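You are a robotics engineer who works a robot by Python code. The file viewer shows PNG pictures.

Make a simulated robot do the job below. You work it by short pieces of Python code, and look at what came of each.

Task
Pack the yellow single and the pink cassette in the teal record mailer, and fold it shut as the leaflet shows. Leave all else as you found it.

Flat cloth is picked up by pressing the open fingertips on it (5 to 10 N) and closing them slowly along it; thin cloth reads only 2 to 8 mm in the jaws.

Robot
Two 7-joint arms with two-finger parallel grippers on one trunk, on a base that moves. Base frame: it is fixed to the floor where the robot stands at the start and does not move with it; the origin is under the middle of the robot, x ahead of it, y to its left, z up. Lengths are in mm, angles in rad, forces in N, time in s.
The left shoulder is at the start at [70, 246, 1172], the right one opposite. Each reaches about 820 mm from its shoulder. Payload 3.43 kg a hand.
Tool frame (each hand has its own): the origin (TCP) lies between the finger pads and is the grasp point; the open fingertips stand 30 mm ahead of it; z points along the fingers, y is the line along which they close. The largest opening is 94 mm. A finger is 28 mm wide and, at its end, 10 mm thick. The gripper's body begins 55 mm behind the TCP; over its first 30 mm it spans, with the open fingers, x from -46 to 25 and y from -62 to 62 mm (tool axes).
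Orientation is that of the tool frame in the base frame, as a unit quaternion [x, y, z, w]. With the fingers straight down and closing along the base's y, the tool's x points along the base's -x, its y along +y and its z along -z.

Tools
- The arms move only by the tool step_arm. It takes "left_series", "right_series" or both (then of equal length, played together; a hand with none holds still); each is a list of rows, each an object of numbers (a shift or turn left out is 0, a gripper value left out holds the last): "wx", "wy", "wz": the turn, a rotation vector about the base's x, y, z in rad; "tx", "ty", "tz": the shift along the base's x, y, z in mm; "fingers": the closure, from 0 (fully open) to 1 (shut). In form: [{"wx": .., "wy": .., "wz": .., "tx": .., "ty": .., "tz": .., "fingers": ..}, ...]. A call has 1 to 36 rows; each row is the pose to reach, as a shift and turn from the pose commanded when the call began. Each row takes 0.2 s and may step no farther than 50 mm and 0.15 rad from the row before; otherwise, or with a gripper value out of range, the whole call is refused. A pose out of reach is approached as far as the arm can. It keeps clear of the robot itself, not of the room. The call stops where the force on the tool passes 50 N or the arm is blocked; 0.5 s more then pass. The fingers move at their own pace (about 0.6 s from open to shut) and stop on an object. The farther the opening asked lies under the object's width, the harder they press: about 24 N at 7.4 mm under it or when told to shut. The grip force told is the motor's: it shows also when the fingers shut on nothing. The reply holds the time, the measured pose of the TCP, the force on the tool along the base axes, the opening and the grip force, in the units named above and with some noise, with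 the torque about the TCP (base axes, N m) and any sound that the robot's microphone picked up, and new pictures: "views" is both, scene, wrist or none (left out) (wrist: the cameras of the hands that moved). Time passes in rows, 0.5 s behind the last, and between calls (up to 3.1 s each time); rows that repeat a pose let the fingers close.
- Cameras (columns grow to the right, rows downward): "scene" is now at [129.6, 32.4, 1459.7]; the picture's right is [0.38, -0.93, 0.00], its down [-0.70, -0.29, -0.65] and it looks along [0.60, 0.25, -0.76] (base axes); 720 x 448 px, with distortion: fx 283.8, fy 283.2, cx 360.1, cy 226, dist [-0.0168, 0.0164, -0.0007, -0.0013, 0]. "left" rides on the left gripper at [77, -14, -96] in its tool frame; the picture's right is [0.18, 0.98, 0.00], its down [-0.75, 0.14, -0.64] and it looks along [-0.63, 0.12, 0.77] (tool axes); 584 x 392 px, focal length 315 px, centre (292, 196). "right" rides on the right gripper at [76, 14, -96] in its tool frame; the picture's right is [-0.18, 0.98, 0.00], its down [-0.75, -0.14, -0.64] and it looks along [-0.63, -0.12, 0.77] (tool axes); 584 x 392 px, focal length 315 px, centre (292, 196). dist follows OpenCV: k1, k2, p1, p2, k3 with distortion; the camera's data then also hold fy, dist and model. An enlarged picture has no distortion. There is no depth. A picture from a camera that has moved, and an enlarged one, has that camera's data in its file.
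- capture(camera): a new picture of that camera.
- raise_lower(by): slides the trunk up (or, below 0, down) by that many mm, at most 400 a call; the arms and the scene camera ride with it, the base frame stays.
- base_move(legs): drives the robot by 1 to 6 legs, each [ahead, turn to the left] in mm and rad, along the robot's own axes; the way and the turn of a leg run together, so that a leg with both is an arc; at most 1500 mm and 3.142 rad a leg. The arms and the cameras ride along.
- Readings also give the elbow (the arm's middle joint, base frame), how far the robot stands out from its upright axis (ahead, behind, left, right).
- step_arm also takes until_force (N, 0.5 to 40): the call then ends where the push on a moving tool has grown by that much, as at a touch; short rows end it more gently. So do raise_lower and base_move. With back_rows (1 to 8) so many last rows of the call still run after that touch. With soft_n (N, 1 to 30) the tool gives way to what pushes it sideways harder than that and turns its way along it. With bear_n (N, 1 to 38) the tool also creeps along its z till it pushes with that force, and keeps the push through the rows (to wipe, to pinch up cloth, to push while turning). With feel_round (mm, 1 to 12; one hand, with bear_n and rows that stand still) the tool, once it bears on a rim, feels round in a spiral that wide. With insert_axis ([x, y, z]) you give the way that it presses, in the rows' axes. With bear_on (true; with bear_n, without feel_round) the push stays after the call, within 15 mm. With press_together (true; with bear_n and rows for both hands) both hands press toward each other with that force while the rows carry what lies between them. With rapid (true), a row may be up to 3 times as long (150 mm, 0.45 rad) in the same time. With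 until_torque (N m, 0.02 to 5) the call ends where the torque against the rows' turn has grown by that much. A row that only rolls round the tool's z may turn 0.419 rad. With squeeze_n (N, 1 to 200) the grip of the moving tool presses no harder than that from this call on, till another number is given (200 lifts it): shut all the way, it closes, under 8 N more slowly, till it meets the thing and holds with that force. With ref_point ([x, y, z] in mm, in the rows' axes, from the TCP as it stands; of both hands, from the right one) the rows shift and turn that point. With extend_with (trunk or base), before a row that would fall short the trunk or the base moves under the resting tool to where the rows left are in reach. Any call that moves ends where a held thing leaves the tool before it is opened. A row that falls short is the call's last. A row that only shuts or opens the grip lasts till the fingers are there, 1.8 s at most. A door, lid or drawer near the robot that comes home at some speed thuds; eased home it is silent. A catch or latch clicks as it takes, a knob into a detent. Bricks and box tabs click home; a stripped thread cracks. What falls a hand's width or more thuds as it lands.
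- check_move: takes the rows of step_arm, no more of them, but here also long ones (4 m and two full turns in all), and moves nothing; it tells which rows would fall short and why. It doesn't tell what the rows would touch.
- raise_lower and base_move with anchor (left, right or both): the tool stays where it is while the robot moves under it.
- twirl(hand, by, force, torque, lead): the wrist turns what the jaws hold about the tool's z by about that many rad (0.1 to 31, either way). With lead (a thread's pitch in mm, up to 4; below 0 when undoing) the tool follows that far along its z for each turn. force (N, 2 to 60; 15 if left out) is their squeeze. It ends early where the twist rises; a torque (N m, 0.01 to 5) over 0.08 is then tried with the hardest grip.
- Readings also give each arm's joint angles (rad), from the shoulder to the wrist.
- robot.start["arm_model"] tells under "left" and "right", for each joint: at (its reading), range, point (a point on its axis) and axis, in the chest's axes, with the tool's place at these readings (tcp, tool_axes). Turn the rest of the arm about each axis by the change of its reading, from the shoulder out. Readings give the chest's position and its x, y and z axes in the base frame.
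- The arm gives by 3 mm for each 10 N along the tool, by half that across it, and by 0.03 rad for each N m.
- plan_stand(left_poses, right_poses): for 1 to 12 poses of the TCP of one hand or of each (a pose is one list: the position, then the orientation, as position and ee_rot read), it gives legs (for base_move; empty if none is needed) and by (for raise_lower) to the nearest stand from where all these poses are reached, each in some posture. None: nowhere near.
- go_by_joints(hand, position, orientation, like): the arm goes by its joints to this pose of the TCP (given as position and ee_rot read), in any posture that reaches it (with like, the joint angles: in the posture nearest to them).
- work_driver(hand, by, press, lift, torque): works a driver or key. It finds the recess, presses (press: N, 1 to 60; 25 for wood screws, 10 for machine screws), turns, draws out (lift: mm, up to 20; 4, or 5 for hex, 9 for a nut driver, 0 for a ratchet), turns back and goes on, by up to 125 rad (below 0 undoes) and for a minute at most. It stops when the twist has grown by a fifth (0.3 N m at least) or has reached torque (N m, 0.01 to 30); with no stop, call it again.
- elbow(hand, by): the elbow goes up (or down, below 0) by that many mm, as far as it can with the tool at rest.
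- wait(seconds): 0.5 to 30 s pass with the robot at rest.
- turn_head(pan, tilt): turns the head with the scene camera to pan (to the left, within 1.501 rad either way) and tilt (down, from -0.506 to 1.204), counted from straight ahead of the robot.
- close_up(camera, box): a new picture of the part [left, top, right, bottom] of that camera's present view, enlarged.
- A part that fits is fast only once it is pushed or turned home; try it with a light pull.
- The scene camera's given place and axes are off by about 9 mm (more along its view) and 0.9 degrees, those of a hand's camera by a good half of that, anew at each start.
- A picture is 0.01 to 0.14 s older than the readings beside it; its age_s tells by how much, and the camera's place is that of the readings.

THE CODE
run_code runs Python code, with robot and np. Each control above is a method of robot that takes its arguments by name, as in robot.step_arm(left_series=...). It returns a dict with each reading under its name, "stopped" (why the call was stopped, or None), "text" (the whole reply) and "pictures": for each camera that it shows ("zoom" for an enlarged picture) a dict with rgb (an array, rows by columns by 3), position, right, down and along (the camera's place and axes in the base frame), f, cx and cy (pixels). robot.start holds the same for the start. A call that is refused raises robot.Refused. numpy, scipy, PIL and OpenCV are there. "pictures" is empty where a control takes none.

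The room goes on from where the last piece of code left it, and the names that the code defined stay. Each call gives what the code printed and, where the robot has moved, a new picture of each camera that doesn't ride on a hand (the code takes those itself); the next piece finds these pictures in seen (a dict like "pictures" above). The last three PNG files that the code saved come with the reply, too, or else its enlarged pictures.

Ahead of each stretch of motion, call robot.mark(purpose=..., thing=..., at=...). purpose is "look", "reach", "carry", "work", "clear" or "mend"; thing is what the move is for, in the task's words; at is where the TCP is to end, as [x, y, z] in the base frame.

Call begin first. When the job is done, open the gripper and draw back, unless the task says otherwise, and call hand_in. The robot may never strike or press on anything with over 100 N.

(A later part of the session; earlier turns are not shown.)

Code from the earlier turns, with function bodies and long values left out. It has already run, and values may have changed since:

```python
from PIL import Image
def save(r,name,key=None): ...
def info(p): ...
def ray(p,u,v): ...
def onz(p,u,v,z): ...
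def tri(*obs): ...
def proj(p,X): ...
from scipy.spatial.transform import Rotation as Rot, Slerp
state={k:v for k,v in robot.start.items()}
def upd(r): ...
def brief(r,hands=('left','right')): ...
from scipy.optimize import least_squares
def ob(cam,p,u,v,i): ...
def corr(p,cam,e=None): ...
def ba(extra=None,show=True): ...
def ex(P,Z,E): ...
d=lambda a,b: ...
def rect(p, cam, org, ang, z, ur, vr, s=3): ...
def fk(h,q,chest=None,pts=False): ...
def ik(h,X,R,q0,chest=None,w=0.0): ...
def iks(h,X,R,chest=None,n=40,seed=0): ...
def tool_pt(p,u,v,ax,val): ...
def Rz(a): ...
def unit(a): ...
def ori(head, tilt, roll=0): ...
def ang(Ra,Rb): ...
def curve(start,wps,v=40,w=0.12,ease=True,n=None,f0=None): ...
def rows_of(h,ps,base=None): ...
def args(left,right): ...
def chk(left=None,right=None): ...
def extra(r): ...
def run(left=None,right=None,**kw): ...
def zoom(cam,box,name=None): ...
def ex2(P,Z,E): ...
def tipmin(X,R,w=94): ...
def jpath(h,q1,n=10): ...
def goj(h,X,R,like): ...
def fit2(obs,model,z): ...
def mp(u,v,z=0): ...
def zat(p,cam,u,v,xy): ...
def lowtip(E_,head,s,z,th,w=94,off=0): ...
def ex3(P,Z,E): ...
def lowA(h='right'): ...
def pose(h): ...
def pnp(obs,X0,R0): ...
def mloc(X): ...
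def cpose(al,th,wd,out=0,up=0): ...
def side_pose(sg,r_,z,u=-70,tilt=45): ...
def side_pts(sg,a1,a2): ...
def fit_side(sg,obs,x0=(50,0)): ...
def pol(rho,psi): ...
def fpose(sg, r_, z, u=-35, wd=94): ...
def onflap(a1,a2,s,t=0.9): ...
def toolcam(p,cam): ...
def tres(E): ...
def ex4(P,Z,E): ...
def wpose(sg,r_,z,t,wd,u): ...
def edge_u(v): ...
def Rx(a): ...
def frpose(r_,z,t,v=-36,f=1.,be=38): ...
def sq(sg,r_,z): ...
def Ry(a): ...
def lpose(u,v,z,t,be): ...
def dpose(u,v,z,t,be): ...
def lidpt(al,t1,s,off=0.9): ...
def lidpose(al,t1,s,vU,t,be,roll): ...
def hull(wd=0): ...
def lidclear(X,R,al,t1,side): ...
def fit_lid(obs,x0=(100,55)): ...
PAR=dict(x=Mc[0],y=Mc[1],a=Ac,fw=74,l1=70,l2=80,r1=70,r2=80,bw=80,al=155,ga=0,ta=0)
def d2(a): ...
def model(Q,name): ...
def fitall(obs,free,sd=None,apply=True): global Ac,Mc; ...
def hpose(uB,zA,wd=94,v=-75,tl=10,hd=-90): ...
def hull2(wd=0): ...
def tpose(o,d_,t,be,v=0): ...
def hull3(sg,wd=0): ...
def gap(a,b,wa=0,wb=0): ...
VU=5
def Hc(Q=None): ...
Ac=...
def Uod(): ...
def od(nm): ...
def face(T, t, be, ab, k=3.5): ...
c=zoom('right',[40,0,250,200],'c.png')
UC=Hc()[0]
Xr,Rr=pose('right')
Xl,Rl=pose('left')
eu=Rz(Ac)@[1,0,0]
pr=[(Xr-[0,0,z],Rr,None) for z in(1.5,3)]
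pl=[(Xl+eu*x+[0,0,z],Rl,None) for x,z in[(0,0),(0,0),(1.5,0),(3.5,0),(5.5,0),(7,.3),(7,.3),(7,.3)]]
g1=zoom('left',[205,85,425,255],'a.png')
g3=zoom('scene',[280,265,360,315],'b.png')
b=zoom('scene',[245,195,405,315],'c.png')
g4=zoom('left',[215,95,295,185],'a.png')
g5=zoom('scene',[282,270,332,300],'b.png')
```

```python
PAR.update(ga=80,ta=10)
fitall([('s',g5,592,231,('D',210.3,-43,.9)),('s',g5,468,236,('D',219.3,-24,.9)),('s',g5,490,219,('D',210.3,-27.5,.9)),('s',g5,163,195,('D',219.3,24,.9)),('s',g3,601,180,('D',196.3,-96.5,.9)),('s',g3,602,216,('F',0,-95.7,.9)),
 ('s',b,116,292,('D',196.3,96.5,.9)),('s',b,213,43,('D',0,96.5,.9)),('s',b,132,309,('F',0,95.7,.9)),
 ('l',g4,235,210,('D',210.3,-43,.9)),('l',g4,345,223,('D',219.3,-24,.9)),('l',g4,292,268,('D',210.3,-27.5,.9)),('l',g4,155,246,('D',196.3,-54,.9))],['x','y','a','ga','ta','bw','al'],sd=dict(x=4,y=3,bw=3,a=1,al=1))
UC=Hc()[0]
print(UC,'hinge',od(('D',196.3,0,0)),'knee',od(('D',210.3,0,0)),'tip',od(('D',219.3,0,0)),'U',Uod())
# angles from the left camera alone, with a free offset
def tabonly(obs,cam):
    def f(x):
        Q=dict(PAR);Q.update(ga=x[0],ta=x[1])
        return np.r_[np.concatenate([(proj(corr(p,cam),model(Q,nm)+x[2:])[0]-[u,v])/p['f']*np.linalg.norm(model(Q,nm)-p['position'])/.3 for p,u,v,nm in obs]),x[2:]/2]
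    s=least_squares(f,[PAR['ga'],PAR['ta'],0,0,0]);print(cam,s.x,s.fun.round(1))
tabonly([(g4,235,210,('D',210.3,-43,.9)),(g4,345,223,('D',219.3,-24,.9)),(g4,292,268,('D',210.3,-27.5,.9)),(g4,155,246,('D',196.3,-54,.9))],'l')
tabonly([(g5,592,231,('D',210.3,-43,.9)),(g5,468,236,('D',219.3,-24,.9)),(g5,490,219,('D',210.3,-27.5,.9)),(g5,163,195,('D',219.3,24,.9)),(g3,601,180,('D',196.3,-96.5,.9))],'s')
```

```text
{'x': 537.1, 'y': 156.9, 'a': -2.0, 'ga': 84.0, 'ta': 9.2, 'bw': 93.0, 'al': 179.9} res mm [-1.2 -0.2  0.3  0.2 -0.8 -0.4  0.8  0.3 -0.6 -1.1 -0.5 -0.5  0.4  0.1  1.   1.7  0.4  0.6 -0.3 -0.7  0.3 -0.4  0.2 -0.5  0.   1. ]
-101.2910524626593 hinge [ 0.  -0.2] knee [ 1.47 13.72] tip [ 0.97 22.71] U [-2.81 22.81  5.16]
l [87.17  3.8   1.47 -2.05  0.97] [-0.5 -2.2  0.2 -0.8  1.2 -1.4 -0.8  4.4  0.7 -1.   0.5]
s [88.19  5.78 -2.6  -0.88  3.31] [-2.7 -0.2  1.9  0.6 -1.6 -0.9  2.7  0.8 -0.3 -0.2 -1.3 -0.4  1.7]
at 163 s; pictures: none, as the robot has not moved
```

```python
def roll_about(X,R,Pt,deg):
    Q=Rot.from_rotvec(Rz(Ac)@[0,-1,0]*np.radians(deg)).as_matrix();return Pt+Q@(X-Pt),Q@R
Xr,Rr=pose('right');Xl,Rl=pose('left');eu=Rz(Ac)@[1,0,0]
U=Xl+Rl@[-14,10,30];Pt=U+Rz(Ac)@(4.2*np.array([-np.sin(np.radians(62)),0,np.cos(np.radians(62))]))
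pr=[(Xr-[0,0,z],Rr,None) for z in(2,3.5)]
pl=[]
for x,z,dg in[(0,0,4),(0,0,9),(.3,1.5,14),(.5,3.5,18),(.5,5.5,21),(.3,7.5,22),(0,9,22),(0,9,22),(0,9,22)]:
    X,R=roll_about(Xl,Rl,Pt,dg);pl.append((X+eu*x+[0,0,z],R,None))
print(pl[-1][1][:,0],pl[-1][1][:,2])
if chk(left=pl,right=pr): r=run(left=pl,right=pr)
print('U',Uod())
g4=zoom('left',[205,70,325,190],'a.png');g5=zoom('scene',[282,268,342,305],'b.png');b=zoom('scene',[245,195,405,315],'c.png')
```

```text
[-0.11  0.   -0.99] [ 0.58 -0.81 -0.07]
CHECK: every row is in reach
t 165.2 stopped None
left [413.3, 185.3, 883.1] [0.304, 0.671, -0.336, 0.587] F [-3.4, 2.4, -11.9] T [0.28, 0.23, -0.05] w 0.0 g 19.2 
   q [-0.017, 1.033, 2.436, 2.054, -0.281, -0.459, -1.868] elb [30.4, 497.6, 1009.4]
right [468.8, 83.0, 929.6] [0.72, 0.683, 0.086, 0.081] F [2.2, -5.9, 32.3] T [0.25, -1.62, -0.38] w 86.2 g 5.1 
   q [2.22, 0.077, 0.817, 1.932, 1.553, 0.974, 0.026] elb [405.9, -167.2, 1329.5]
  >> left joints allow a turn about the tool's z of: [1.222, -5.934]
  >> right joints allow a turn about the tool's z of: [2.967, -2.967]
U [-4.25 15.4   6.51]
at 165 s; pictures: scene, a.png, b.png, c.png
```

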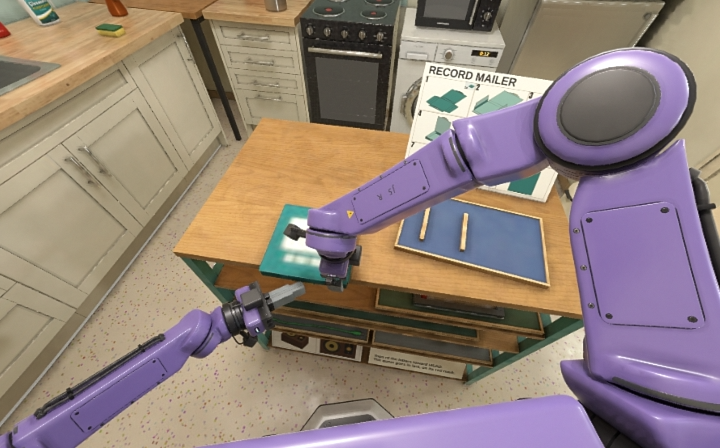

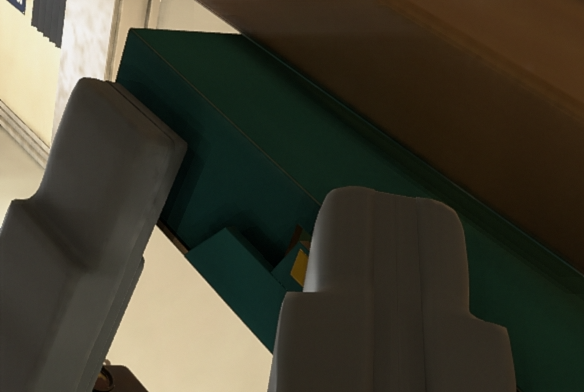

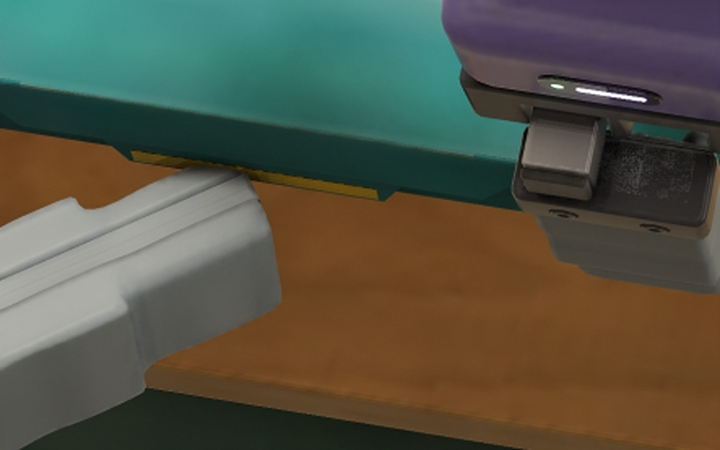

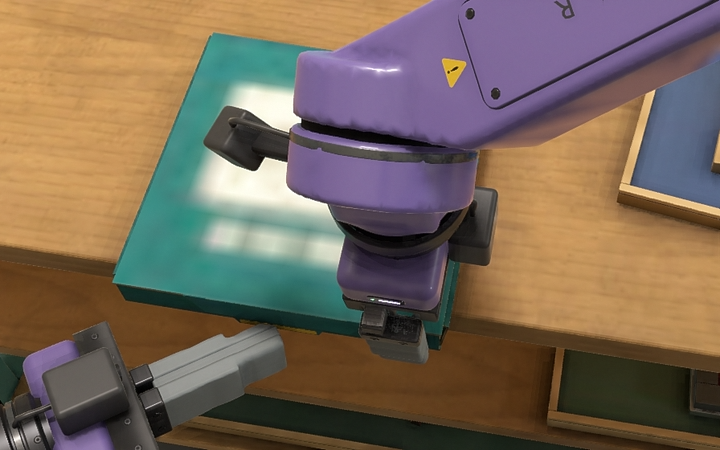

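```python
Xl,Rl=pose('left');dfl=np.array([1,-.5,5.8])
W=[face((3,22.5),70,56,85),face((6,22.3),50,48,78),face((7,22),38,44,75),tpose(8,20.5,38,44,VU),tpose(7,18.8,38,44,VU)]
pl=curve((Xl+dfl,Rl),W,v=4.5,w=.1);pl=[(p[0]-dfl,p[1],None) for p in pl]
print(len(pl))
if chk(left=pl): r=run(left=pl+[pl[-1]])
print('U',Uod(),r['right_wrist_force'])
g4=zoom('left',[215,90,395,290],'a.png');g5=zoom('scene',[282,268,352,312],'b.png');b=zoom('scene',[245,195,405,315],'c.png')
```

```text
12
CHECK: every row is in reach
t 168.0 stopped None
left [397.4, 179.1, 903.1] [0.135, 0.872, -0.361, 0.302] F [-5.2, 0.7, -4.8] T [0.09, 0.21, -0.09] w 0.0 g 18.8 
   q [1.909, 1.077, 0.607, 2.297, -0.703, 0.002, -0.494] elb [157.4, 536.4, 1201.6]
  >> left joints allow a turn about the tool's z of: [4.538, -5.76]
U [10.87 20.17  3.87] [2.6, -0.2, 26.8]
at 168 s; pictures: scene, a.png, b.png, c.png
```

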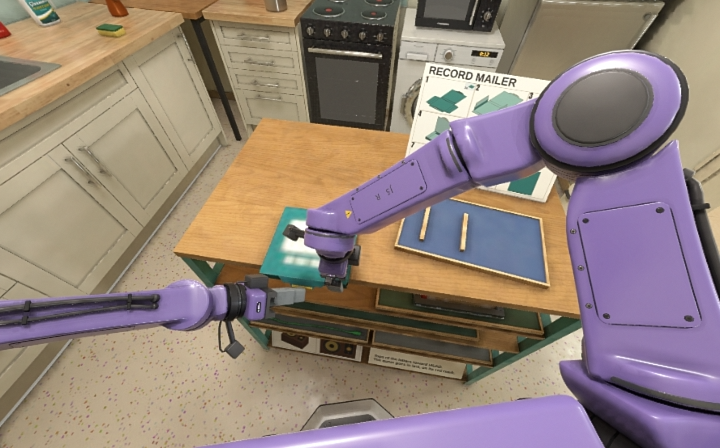

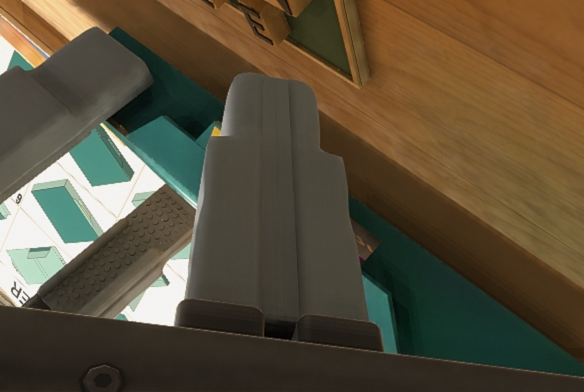

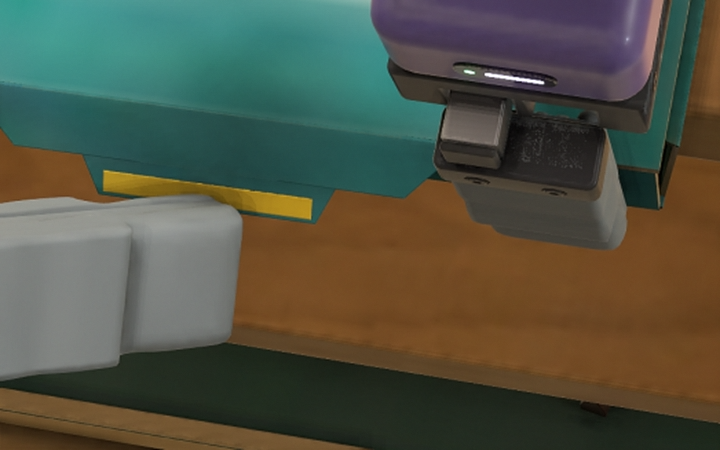

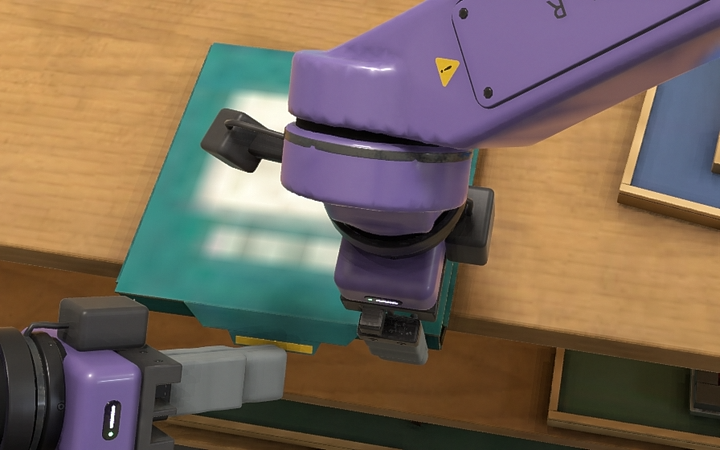

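```python
print(PAR)
ps=robot.capture(camera='scene'); 
zoom('scene',[282,268,352,312],'a.png')
zoom('left',[215,90,395,290],'b.png')
save(robot.capture(camera='right'),'c.png')
```

```text
{'x': np.float64(537.1067587805077), 'y': np.float64(156.9162998554646), 'a': np.float64(-2.0219872329556767), 'fw': np.float64(82.08993517295856), 'l1': np.float64(83.38435712792796), 'l2': 110, 'r1': np.float64(80.69906634046403), 'r2': 110, 'bw': np.float64(93.02045950924223), 'al': np.float64(179.92995651662878), 'ga': np.float64(84.03625183936408), 'ta': np.float64(9.20756278176842)}
at 168 s; pictures: a.png, b.png, c.png
```

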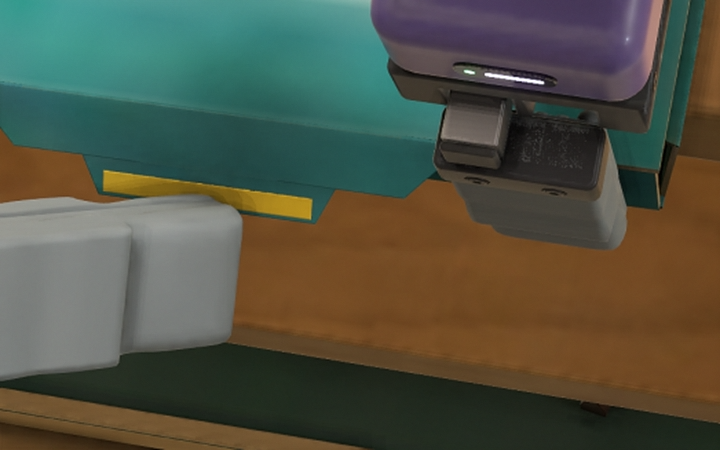

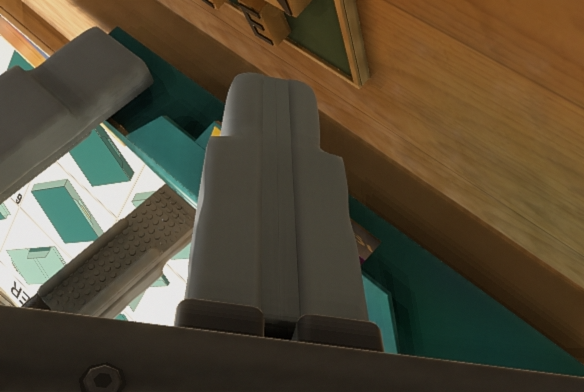

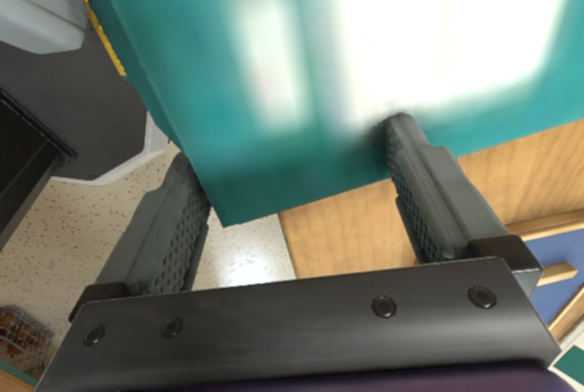

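```python
p=robot.capture(camera='scene')['pictures']['scene']
Image.fromarray(p['rgb']).resize((1440,896),Image.LANCZOS).save('a.png')
zoom('scene',[245,195,405,315],'b.png')
print(Uod(), pose('left'), pose('right'), UC, Hc())
import os; print(os.listdir('.'))
```

```text
[10.87 20.17  3.87] (array([396.81, 179.29, 902.18]), array([[-0.78,  0.45,  0.43],
       [ 0.02,  0.7 , -0.71],
       [-0.62, -0.55, -0.56]])) (array([467.98,  83.27, 927.69]), array([[ 0.05,  0.97,  0.23],
       [ 1.  , -0.05, -0.01],
       [ 0.  ,  0.23, -0.97]])) -101.2910524626593 [-101.29   -0.     27.6 ]
['now.json', '.link', '.new', 'a.png', '.mark', 'c.png', '.shown', 'printed.txt', 'pics', 'b.png']
at 168 s; pictures: a.png, b.png
```

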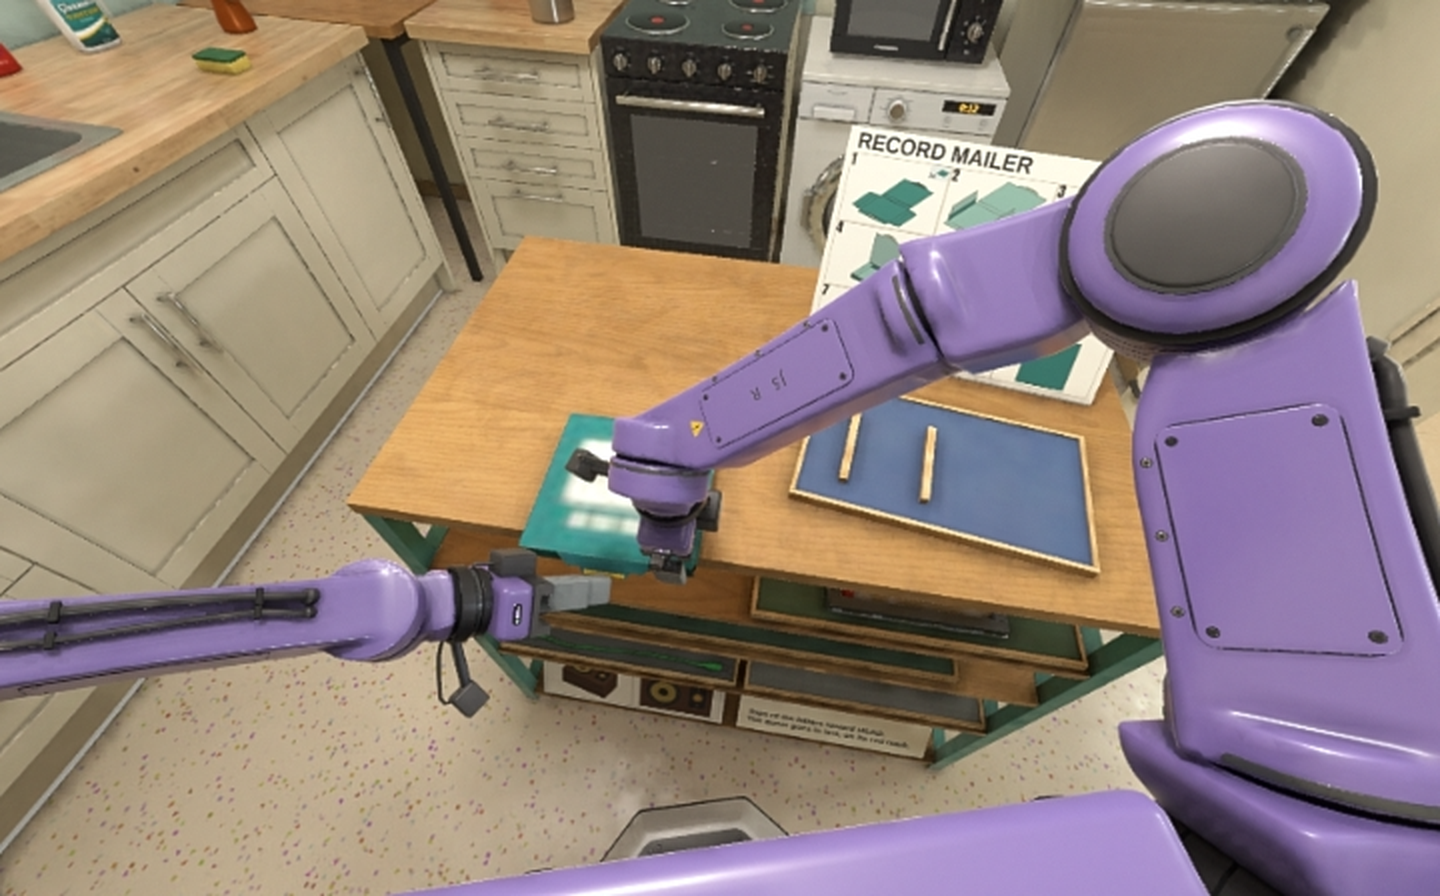

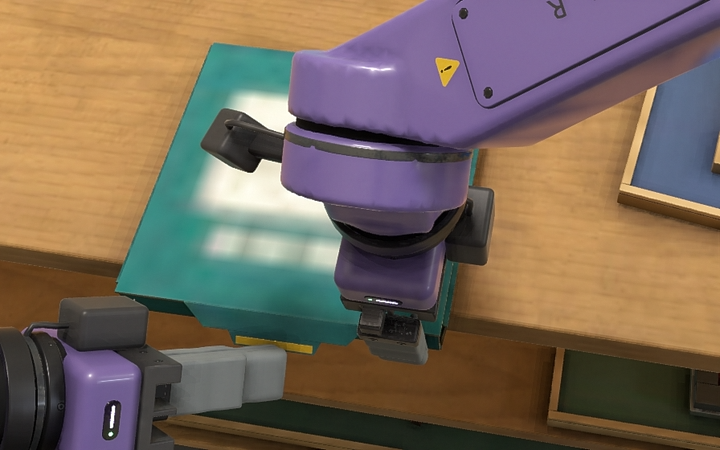

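```python
X,R=pose('left');Xc,Rc=tpose(7,18.8,38,44,5);print(X,Xc,X-Xc,np.degrees(Rot.from_matrix(R@Rc.T).as_rotvec()))
print(fk('left',state['left_joint angles'])[0])
```

```text
[396.81 179.29 902.18] [400.96 180.38 903.96] [-4.16 -1.09 -1.78] [-0.43 -0.6   0.42]
[396.22 179.47 901.27]
at 168 s; pictures: none, as the robot has not moved
```

```python
off=np.array([1.3,1.1])  # commanded pose lies about this much inward/up of the measured one
W=[(14.5,21),(19.5,16.5),(19.5,12.5),(16.4,11.8)]
L=curve(pose('left'),[tpose(o+off[0],d+off[1],38,44,5) for o,d in W],v=4,w=.1,ease=False)
print(len(L));chk(left=L)
robot.mark(purpose='work',thing="mailer's tongue",at=L[-1][0].round().tolist())
r=run(left=L+[L[-1]]);print(Uod())
zoom('scene',[282,268,352,312],'a.png');zoom('left',[170,60,350,220],'b.png');zoom('right',[40,0,240,170],'c.png')
```

```text
5
CHECK: every row is in reach
t 169.4 stopped None
left [393.0, 180.2, 912.6] [0.139, 0.872, -0.361, 0.301] F [-0.6, -0.2, 0.8] T [-0.02, 0.0, 0.02] w 0.0 g 18.9 
   q [1.983, 1.087, 0.559, 2.327, -0.688, -0.01, -0.49] elb [150.3, 536.9, 1209.1]
  >> left joints allow a turn about the tool's z of: [4.538, -6.283]
[15.   10.12  4.48]
at 169 s; pictures: scene, a.png, b.png, c.png
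```

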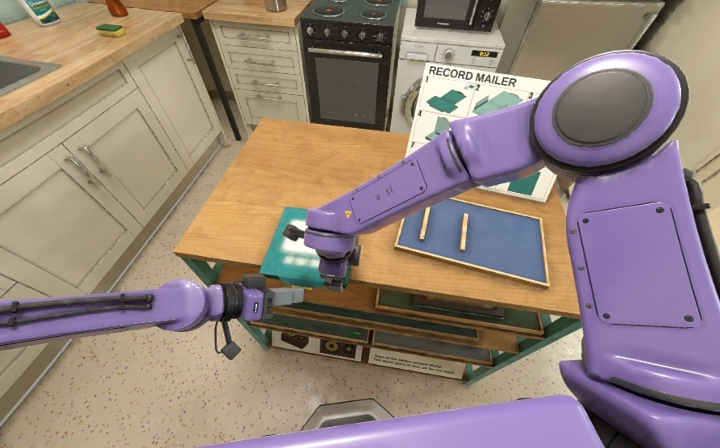

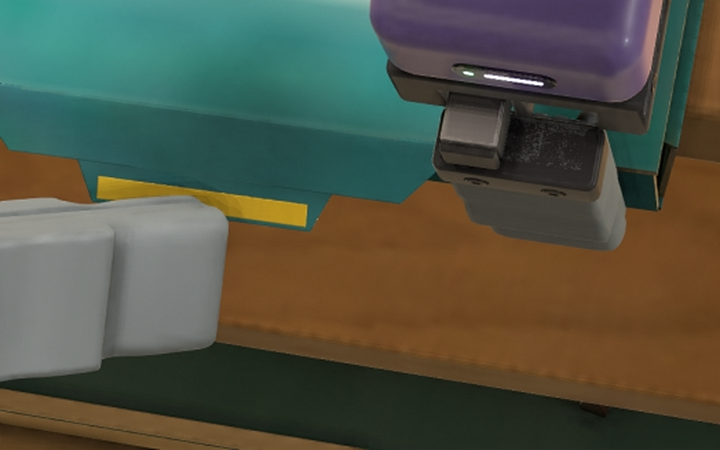

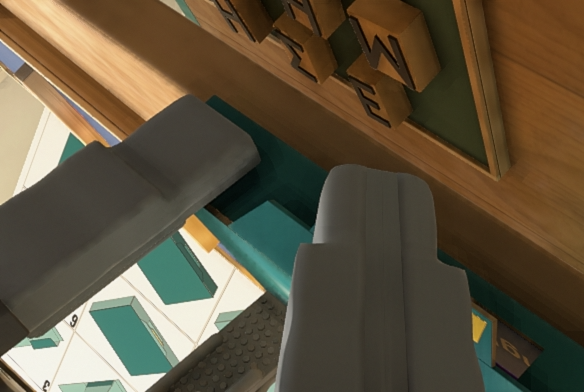

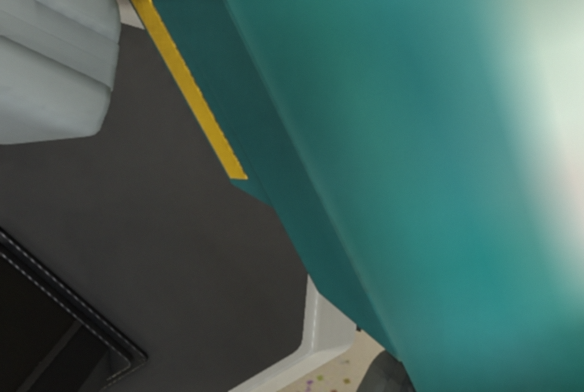

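```python
from PIL import ImageDraw
za=zoom('scene',[282,268,352,312]);zr=zoom('right',[40,0,240,170]);zl=zoom('left',[170,60,350,220])
obs=[('s',za,313,231,('D',219.3,-24,.9)),('s',za,402,203,('D',210.3,-43,.9)),('s',za,8,150,('D',210.3,43,.9)),('s',za,328,194,('D',210.3,-30,.9)),('s',za,78,160,('D',210.3,30,.9)),
('r',zr,230,181,('D',219.3,-24,.9)),('r',zr,318,292,('D',210.3,-43,.9))]
fitall(obs,['x','y','ga','ta'],dict(x=2,y=2),apply=False)
fitall(obs,['ga','ta'],apply=False)
PAR['ga']=48;PAR['ta']=0
def ov(p,cam,name):
    im=Image.fromarray(p['rgb']).convert('RGB');d=ImageDraw.Draw(im);q=corr(p,cam)
    pts=[(196.3,52),(210.3,43),(210.3,30),(219.3,24),(219.3,-24),(210.3,-30),(210.3,-43),(196.3,-52),(196.3,52)]
    d.line([tuple(proj(q,model(PAR,('D',s,v,.9)))[0]) for s,v in pts],fill='red')
    X,R=pose('left')
    for a,b in [([-14,10,30],[14,10,30]),([-14,10,30],[-14,-10,30]),([-14,10,30],[-14,10,3]),([14,10,30],[14,-10,30]),([-14,-10,30],[14,-10,30]),([14,10,30],[14,10,3]),([-14,-10,30],[-14,-10,3])]:
        d.line([tuple(proj(q,X+R@np.array(k))[0]) for k in(a,b)],fill='blue')
    im.save(name)
ov(za,'s','a.png');ov(zr,'r','b.png');ov(zl,'l','c.png')
```

```text
{'x': 535.9, 'y': 158.3, 'ga': 51.2, 'ta': -5.2} res mm [-0.9  0.  -0.5  0.1  0.1  0.2  2.6  0.3 -2.5 -0.3  0.7  0.7  0.7  0.4]
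{'ga': 39.7, 'ta': 10.7} res mm [ 0.3 -0.2  0.5 -0.2  0.9 -0.1  3.7  0.  -1.7 -0.6  0.9  2.3  0.6  2.3]
at 169 s; pictures: a.png, b.png, c.png
```

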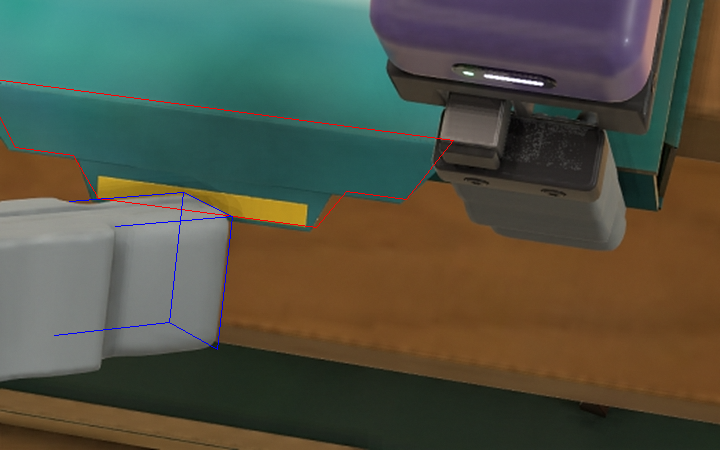

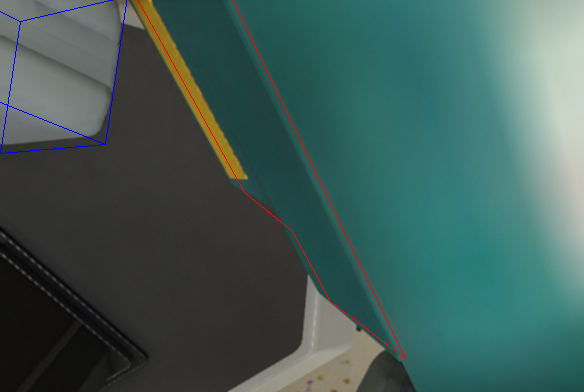

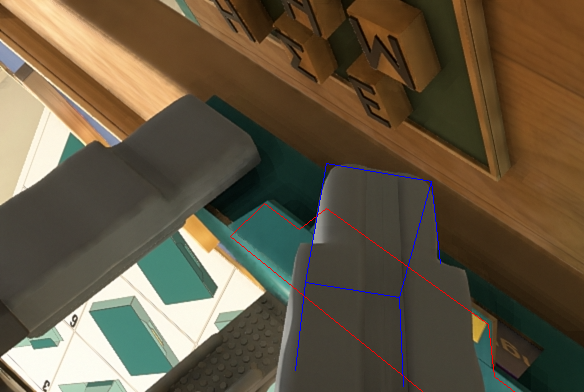

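```python
W=[(15,13.8),(11.5,17),(6,19.2),(1,19.8),(-3.5,19.6)]
L=curve(pose('left'),[tpose(o,d,38,44,5) for o,d in W],v=3.5,w=.1,ease=False)
print(len(L));chk(left=L)
robot.mark(purpose='work',thing="mailer's tongue",at=L[-1][0].round().tolist())
r=run(left=L+[L[-1]],until_force=14);print(Uod(),r['right_wrist_force'])
za=zoom('scene',[282,268,352,312],'a.png');zl=zoom('left',[170,60,350,220],'b.png');zr=zoom('right',[40,0,240,170],'c.png')
```

```text
7
CHECK: every row is in reach
t 171.2 stopped None
left [410.6, 179.5, 902.9] [0.139, 0.875, -0.361, 0.291] F [-3.6, -0.6, -3.1] T [0.02, 0.1, -0.08] w 0.0 g 18.5 
   q [1.906, 1.042, 0.641, 2.253, -0.661, -0.044, -0.471] elb [165.7, 530.4, 1205.2]
  >> left joints allow a turn about the tool's z of: [3.316, -5.411]
  >> heard: click, click
[-1.88 20.    4.48] [1.3, -0.1, 28.1]
at 171 s; pictures: scene, a.png, b.png, c.png
```

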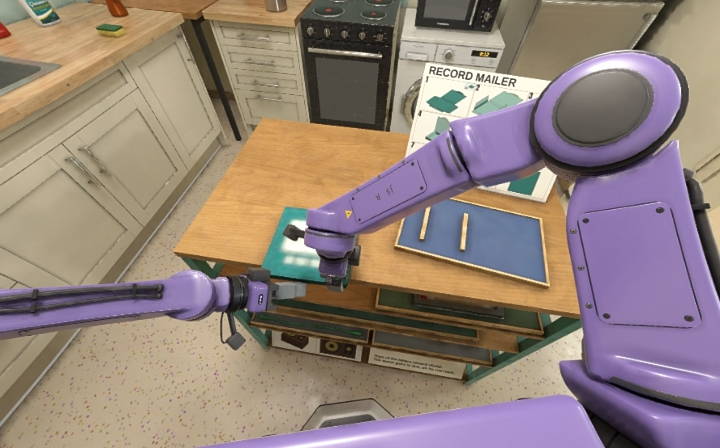

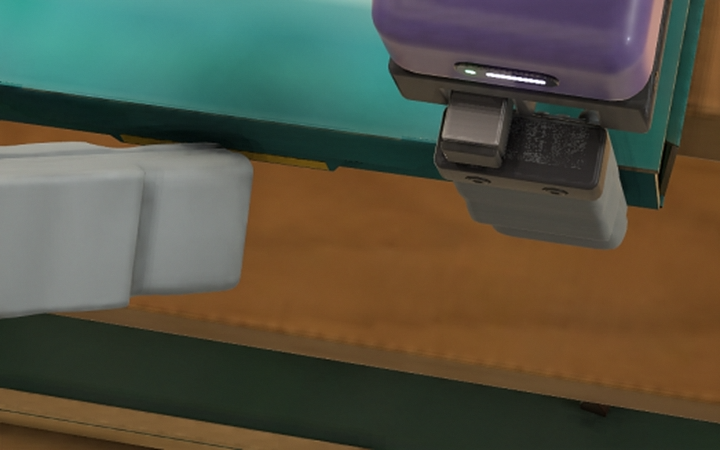

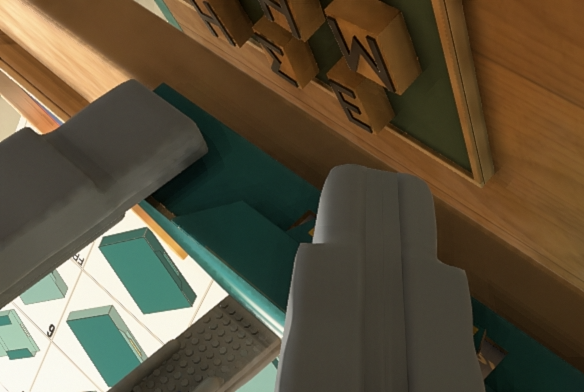

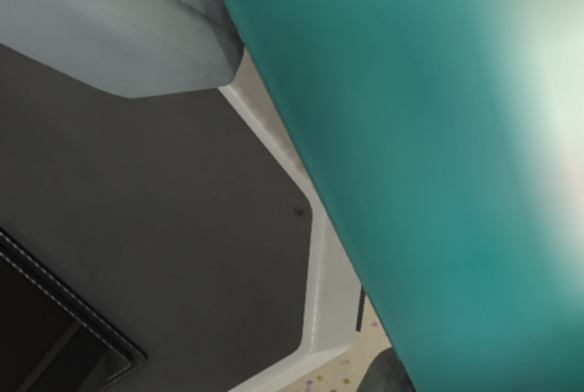

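```python
print(r['text'])
za=zoom('scene',[288,272,336,302]);zl=zoom('left',[215,100,345,210])
PAR['x']=536.1;PAR['y']=158.0;PAR['ga']=92;PAR['ta']=10
Image.fromarray(np.clip((za['rgb']/255.)**.6*255,0,255).astype('uint8')).save('a.png')
Image.fromarray(np.clip((zl['rgb']/255.)**.55*255,0,255).astype('uint8')).resize((1168,784),Image.LANCZOS).save('b.png')
ov(za,'s','c.png')
```

```text
clock: 171.2
left_position: [410.6, 179.5, 902.9]
left_ee_rot: [0.139, 0.875, -0.361, 0.291]
left_wrist_force: [-3.6, -0.6, -3.1]
left_torque: [0.02, 0.1, -0.08]
left_width: 0.0
left_grasp_force: 18.5
left_joint angles: [1.906, 1.042, 0.641, 2.253, -0.661, -0.044, -0.471]
left_elbow: [165.7, 530.4, 1205.2]
right_position: [468.5, 82.1, 927.8]
right_ee_rot: [0.719, 0.685, 0.081, 0.082]
right_wrist_force: [1.3, -0.1, 28.1]
right_torque: [-0.1, -1.31, -0.13]
right_width: 85.7
right_grasp_force: 3.6
right_joint angles: [2.211, 0.07, 0.817, 1.92, 1.56, 0.983, 0.003]
right_elbow: [403.8, -167.9, 1333.7]
left joints allow a turn about the tool's z of: [3.316, -5.411]
trunk travel left (down, up): [-755.0, 85.0]
robot x, y, heading: [38.6, 4.0, 0.215]
stands out: [491.0, 272.0, 566.0, 317.0]
chest position: [41.1, 4.8, 1174.3]
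chest axes: [[0.9768, 0.214, 0.0029], [-0.214, 0.9768, -0.0005], [-0.003, -0.0001, 1.0]]
head pan, tilt: [-0.12, 0.922]
heard: click, click
at 171 s; pictures: a.png, b.png, c.png
```

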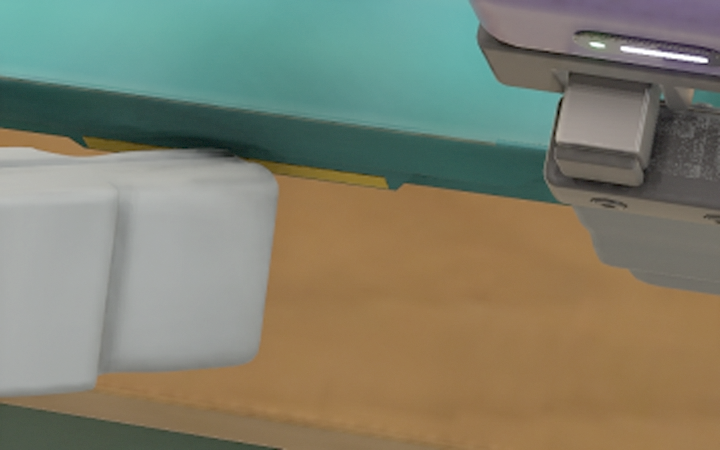

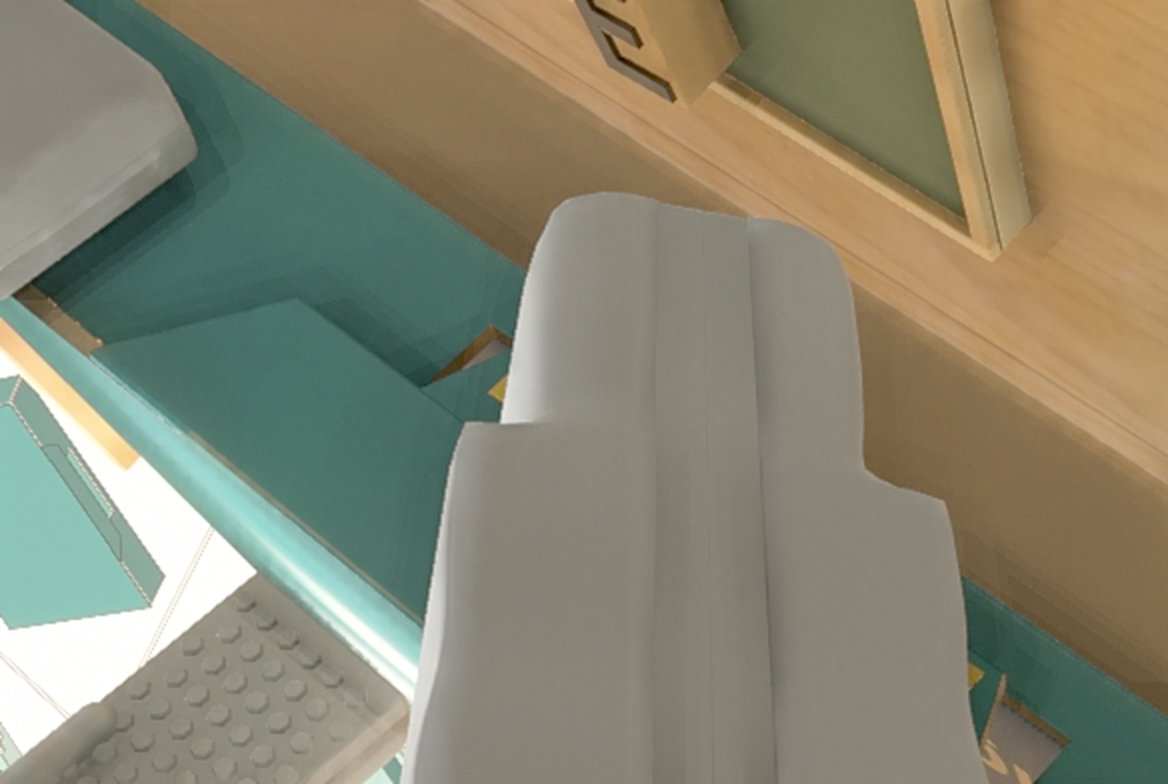

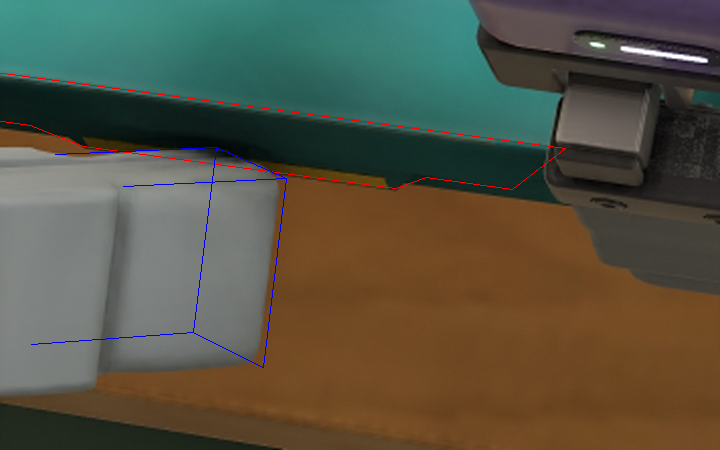

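```python
CL=tpose(-3.5,19.6,38,44,5)
def runL(ps,**kw):
    global CL
    r=upd(robot.step_arm(left_series=rows_of('left',ps,base=CL[:2]),**kw));brief(r,['left']);extra(r)
    CL=ps[-1][:2] if not r['stopped'] else pose('left')
    print('U',Uod().round(1),'right F',r['right_wrist_force']);return r
W=[(-6.5,19.3,42),(-9,18.6,47),(-10.3,17.6,52)]
L=curve(CL,[tpose(o,d,t,44,5) for o,d,t in W],v=3,w=.05,ease=False)
print(len(L));chk(left=L)
robot.mark(purpose='work',thing="mailer's tongue",at=L[-1][0].round().tolist())
r=runL(L+[L[-1]],until_force=12)
def shots(g=.6):
    global za,zl
    za=zoom('scene',[282,268,352,312]);zl=zoom('left',[215,100,345,210])
    Image.fromarray(np.clip((za['rgb']/255.)**g*255,0,255).astype('uint8')).save('a.png')
    Image.fromarray(np.clip((zl['rgb']/255.)**g*255,0,255).astype('uint8')).resize((1168,784),Image.LANCZOS).save('b.png')
shots()
```

```text
5
CHECK: every row is in reach
t 172.7 stopped None
left [413.3, 180.4, 895.8] [0.179, 0.832, -0.345, 0.396] F [-11.8, 3.0, -2.9] T [0.07, 0.17, -0.12] w 0.0 g 19.1 
   q [1.515, 1.19, 0.949, 2.257, -0.902, 0.059, -0.651] elb [131.1, 538.6, 1150.3]
  >> left joints allow a turn about the tool's z of: [2.967, -6.109]
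U [-6.6 19.9  5.2] right F [5.5, -1.2, 26.5]
at 173 s; pictures: scene, a.png, b.png
```

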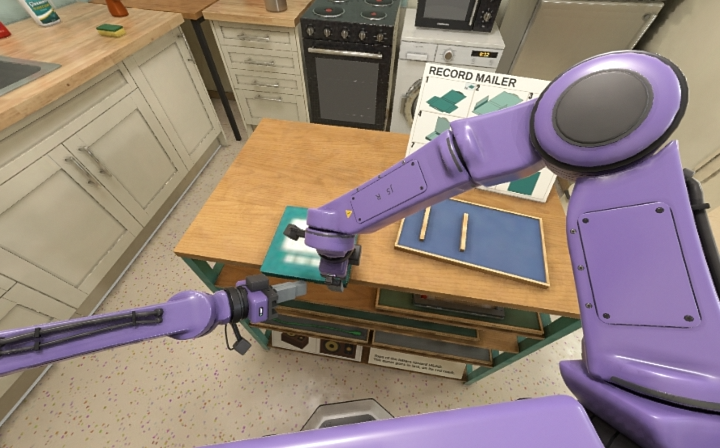

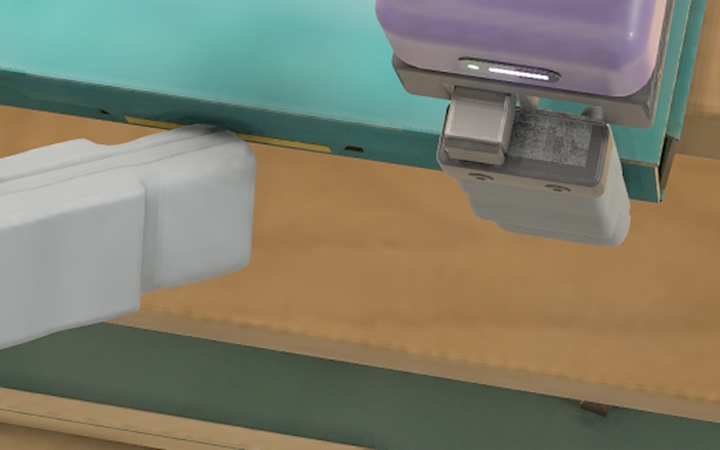

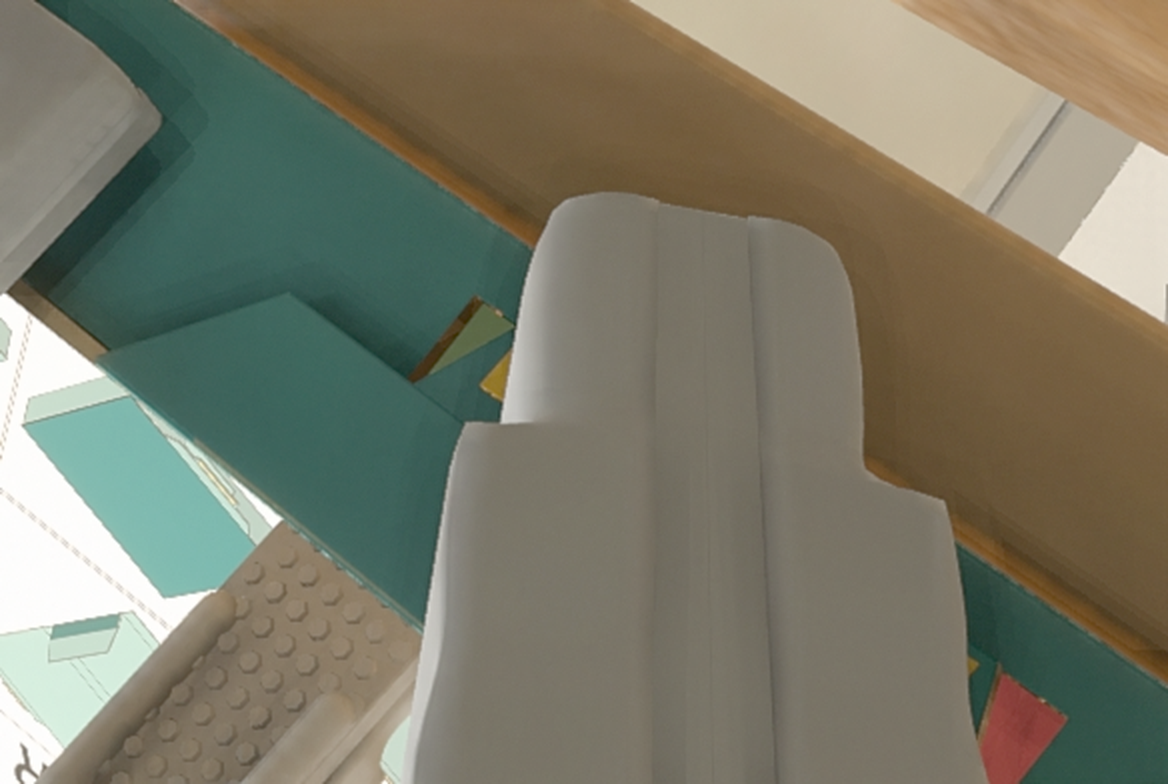

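```python
zb=zoom('scene',[245,195,405,315],'c.png')
obs=[('l',zl,500,332,('D',219.3,24,.9)),('l',zl,144,146,('D',210.3,-43,.9)),('l',zl,239,148.5,('F',5,-30,.9)),('l',zl,533.5,357.5,('F',5,30,.9)),('l',zl,232,210,('D',210.3,-26.3,.9)),('l',zl,48,181,('D',196.3,-52,.9)),
('s',za,364,151,('F',5,-30,.9)),('s',za,100,113,('F',5,30,.9)),('s',za,659,166,('D',196.3,-96.5,.9))]
fitall(obs,['x','y','a','fw','ga','ta'],dict(x=3,y=2,a=1,fw=5),apply=False)
def ov(p,cam,name,Q=None,g=.6,k=1):
    Q=Q or PAR
    im=Image.fromarray(np.clip((p['rgb']/255.)**g*255,0,255).astype('uint8')).convert('RGB');im=im.resize((im.width*k,im.height*k),Image.LANCZOS);d=ImageDraw.Draw(im);q=corr(p,cam)
    pts=[(196.3,96.5),(196.3,52),(210.3,43),(210.3,26.3),(219.3,24),(219.3,-24),(210.3,-26.3),(210.3,-43),(196.3,-52),(196.3,-96.5),(196.3,96.5)]
    d.line([tuple(k*proj(q,model(Q,('D',s,v,.9)))[0]) for s,v in pts],fill='red')
    d.line([tuple(k*proj(q,model(Q,('F',s,v,.9)))[0]) for s,v in [(5,30),(5,-30),(15.5,-30),(15.5,30),(5,30)]],fill='white')
    d.line([tuple(k*proj(q,model(Q,('F',s,v,.9)))[0]) for s,v in [(0,90),(0,-90)]],fill='white')
    X,R=pose('left')
    for a,b in [([-14,10,30],[14,10,30]),([-14,10,30],[-14,-10,30]),([-14,10,30],[-14,10,3]),([14,10,30],[14,-10,30]),([-14,-10,30],[14,-10,30]),([14,10,30],[14,10,3]),([-14,-10,30],[-14,-10,3])]:
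        d.line([tuple(k*proj(q,X+R@np.array(j))[0]) for j in(a,b)],fill='blue')
    im.save(name)
Q=dict(PAR);Q.update(x=537.6,y=157.5,fw=86,ga=97,ta=20)
ov(za,'s','a.png',Q);ov(zl,'l','b.png',Q,k=2)
```

```text
{'x': 539.4, 'y': 157.0, 'a': -2.9, 'fw': 84.2, 'ga': 104.8, 'ta': -8.1} res mm [-0.6  1.3 -0.5  1.5 -1.  -0.2 -0.   0.5 -2.8 -0.  -0.2  2.6  0.   0.5  0.2  0.3 -0.8 -1.2]
at 173 s; pictures: c.png, a.png, b.png
```

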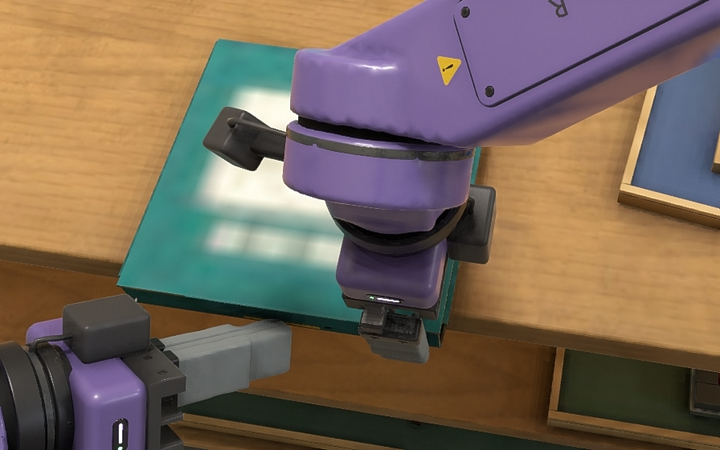

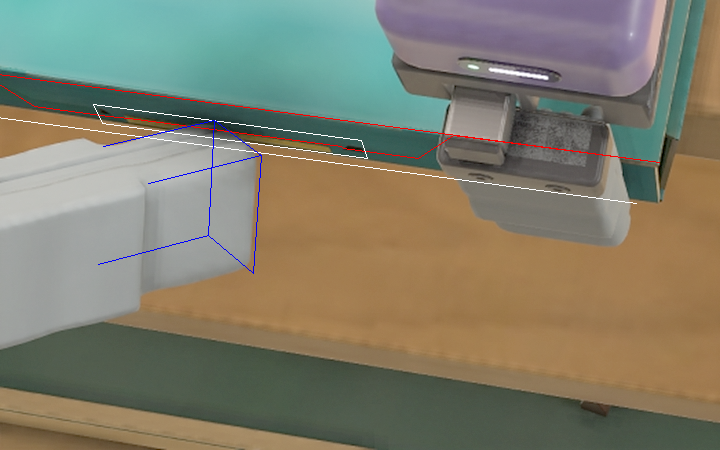

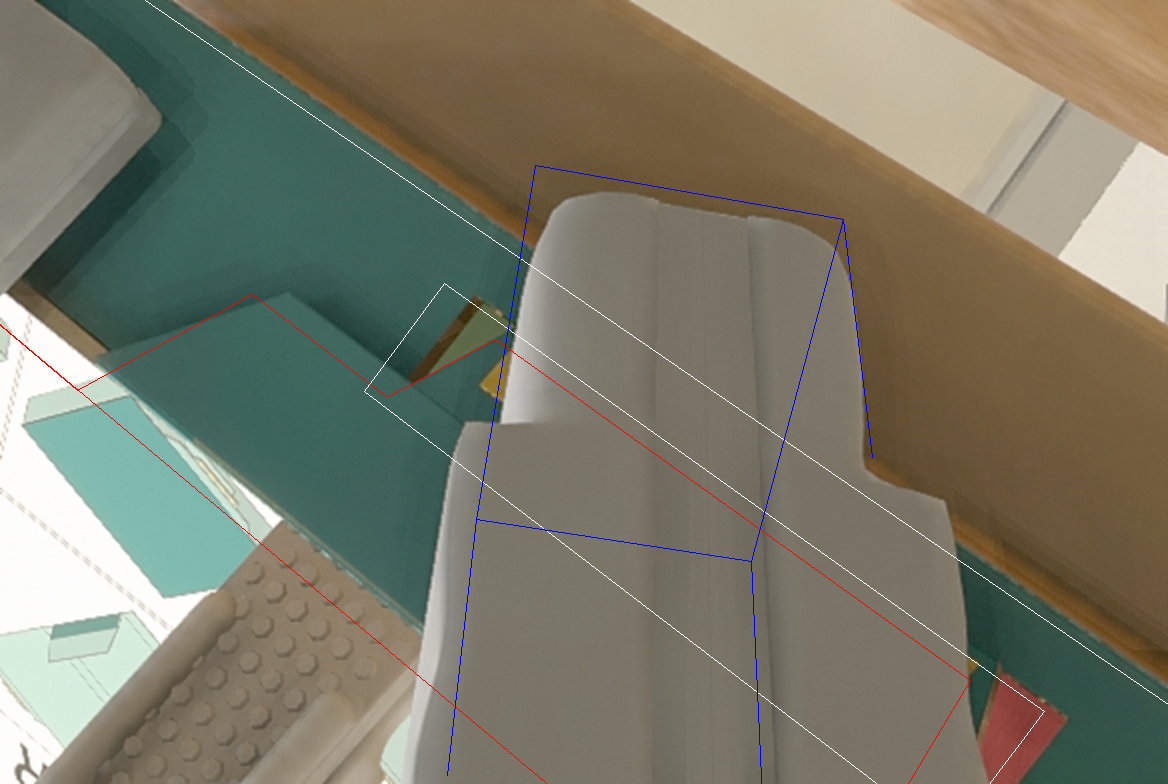

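```python
def big(cam,box,name,g=.55,k=2):
    p=zoom(cam,box);im=Image.fromarray(np.clip((p['rgb']/255.)**g*255,0,255).astype('uint8'));im.resize((im.width*k,im.height*k),Image.LANCZOS).save(name);return p
z1=big('left',[305,178,359,214],'a.png');z2=big('left',[236,122,290,158],'b.png');z3=big('scene',[300,274,332,294],'c.png')
print(mloc(corr(z1,'l')['position']),mloc(corr(z3,'s')['position']))
```

```text
[-239.42   78.63    1.92] [-372.81 -150.34  588.53]
at 173 s; pictures: a.png, b.png, c.png
```

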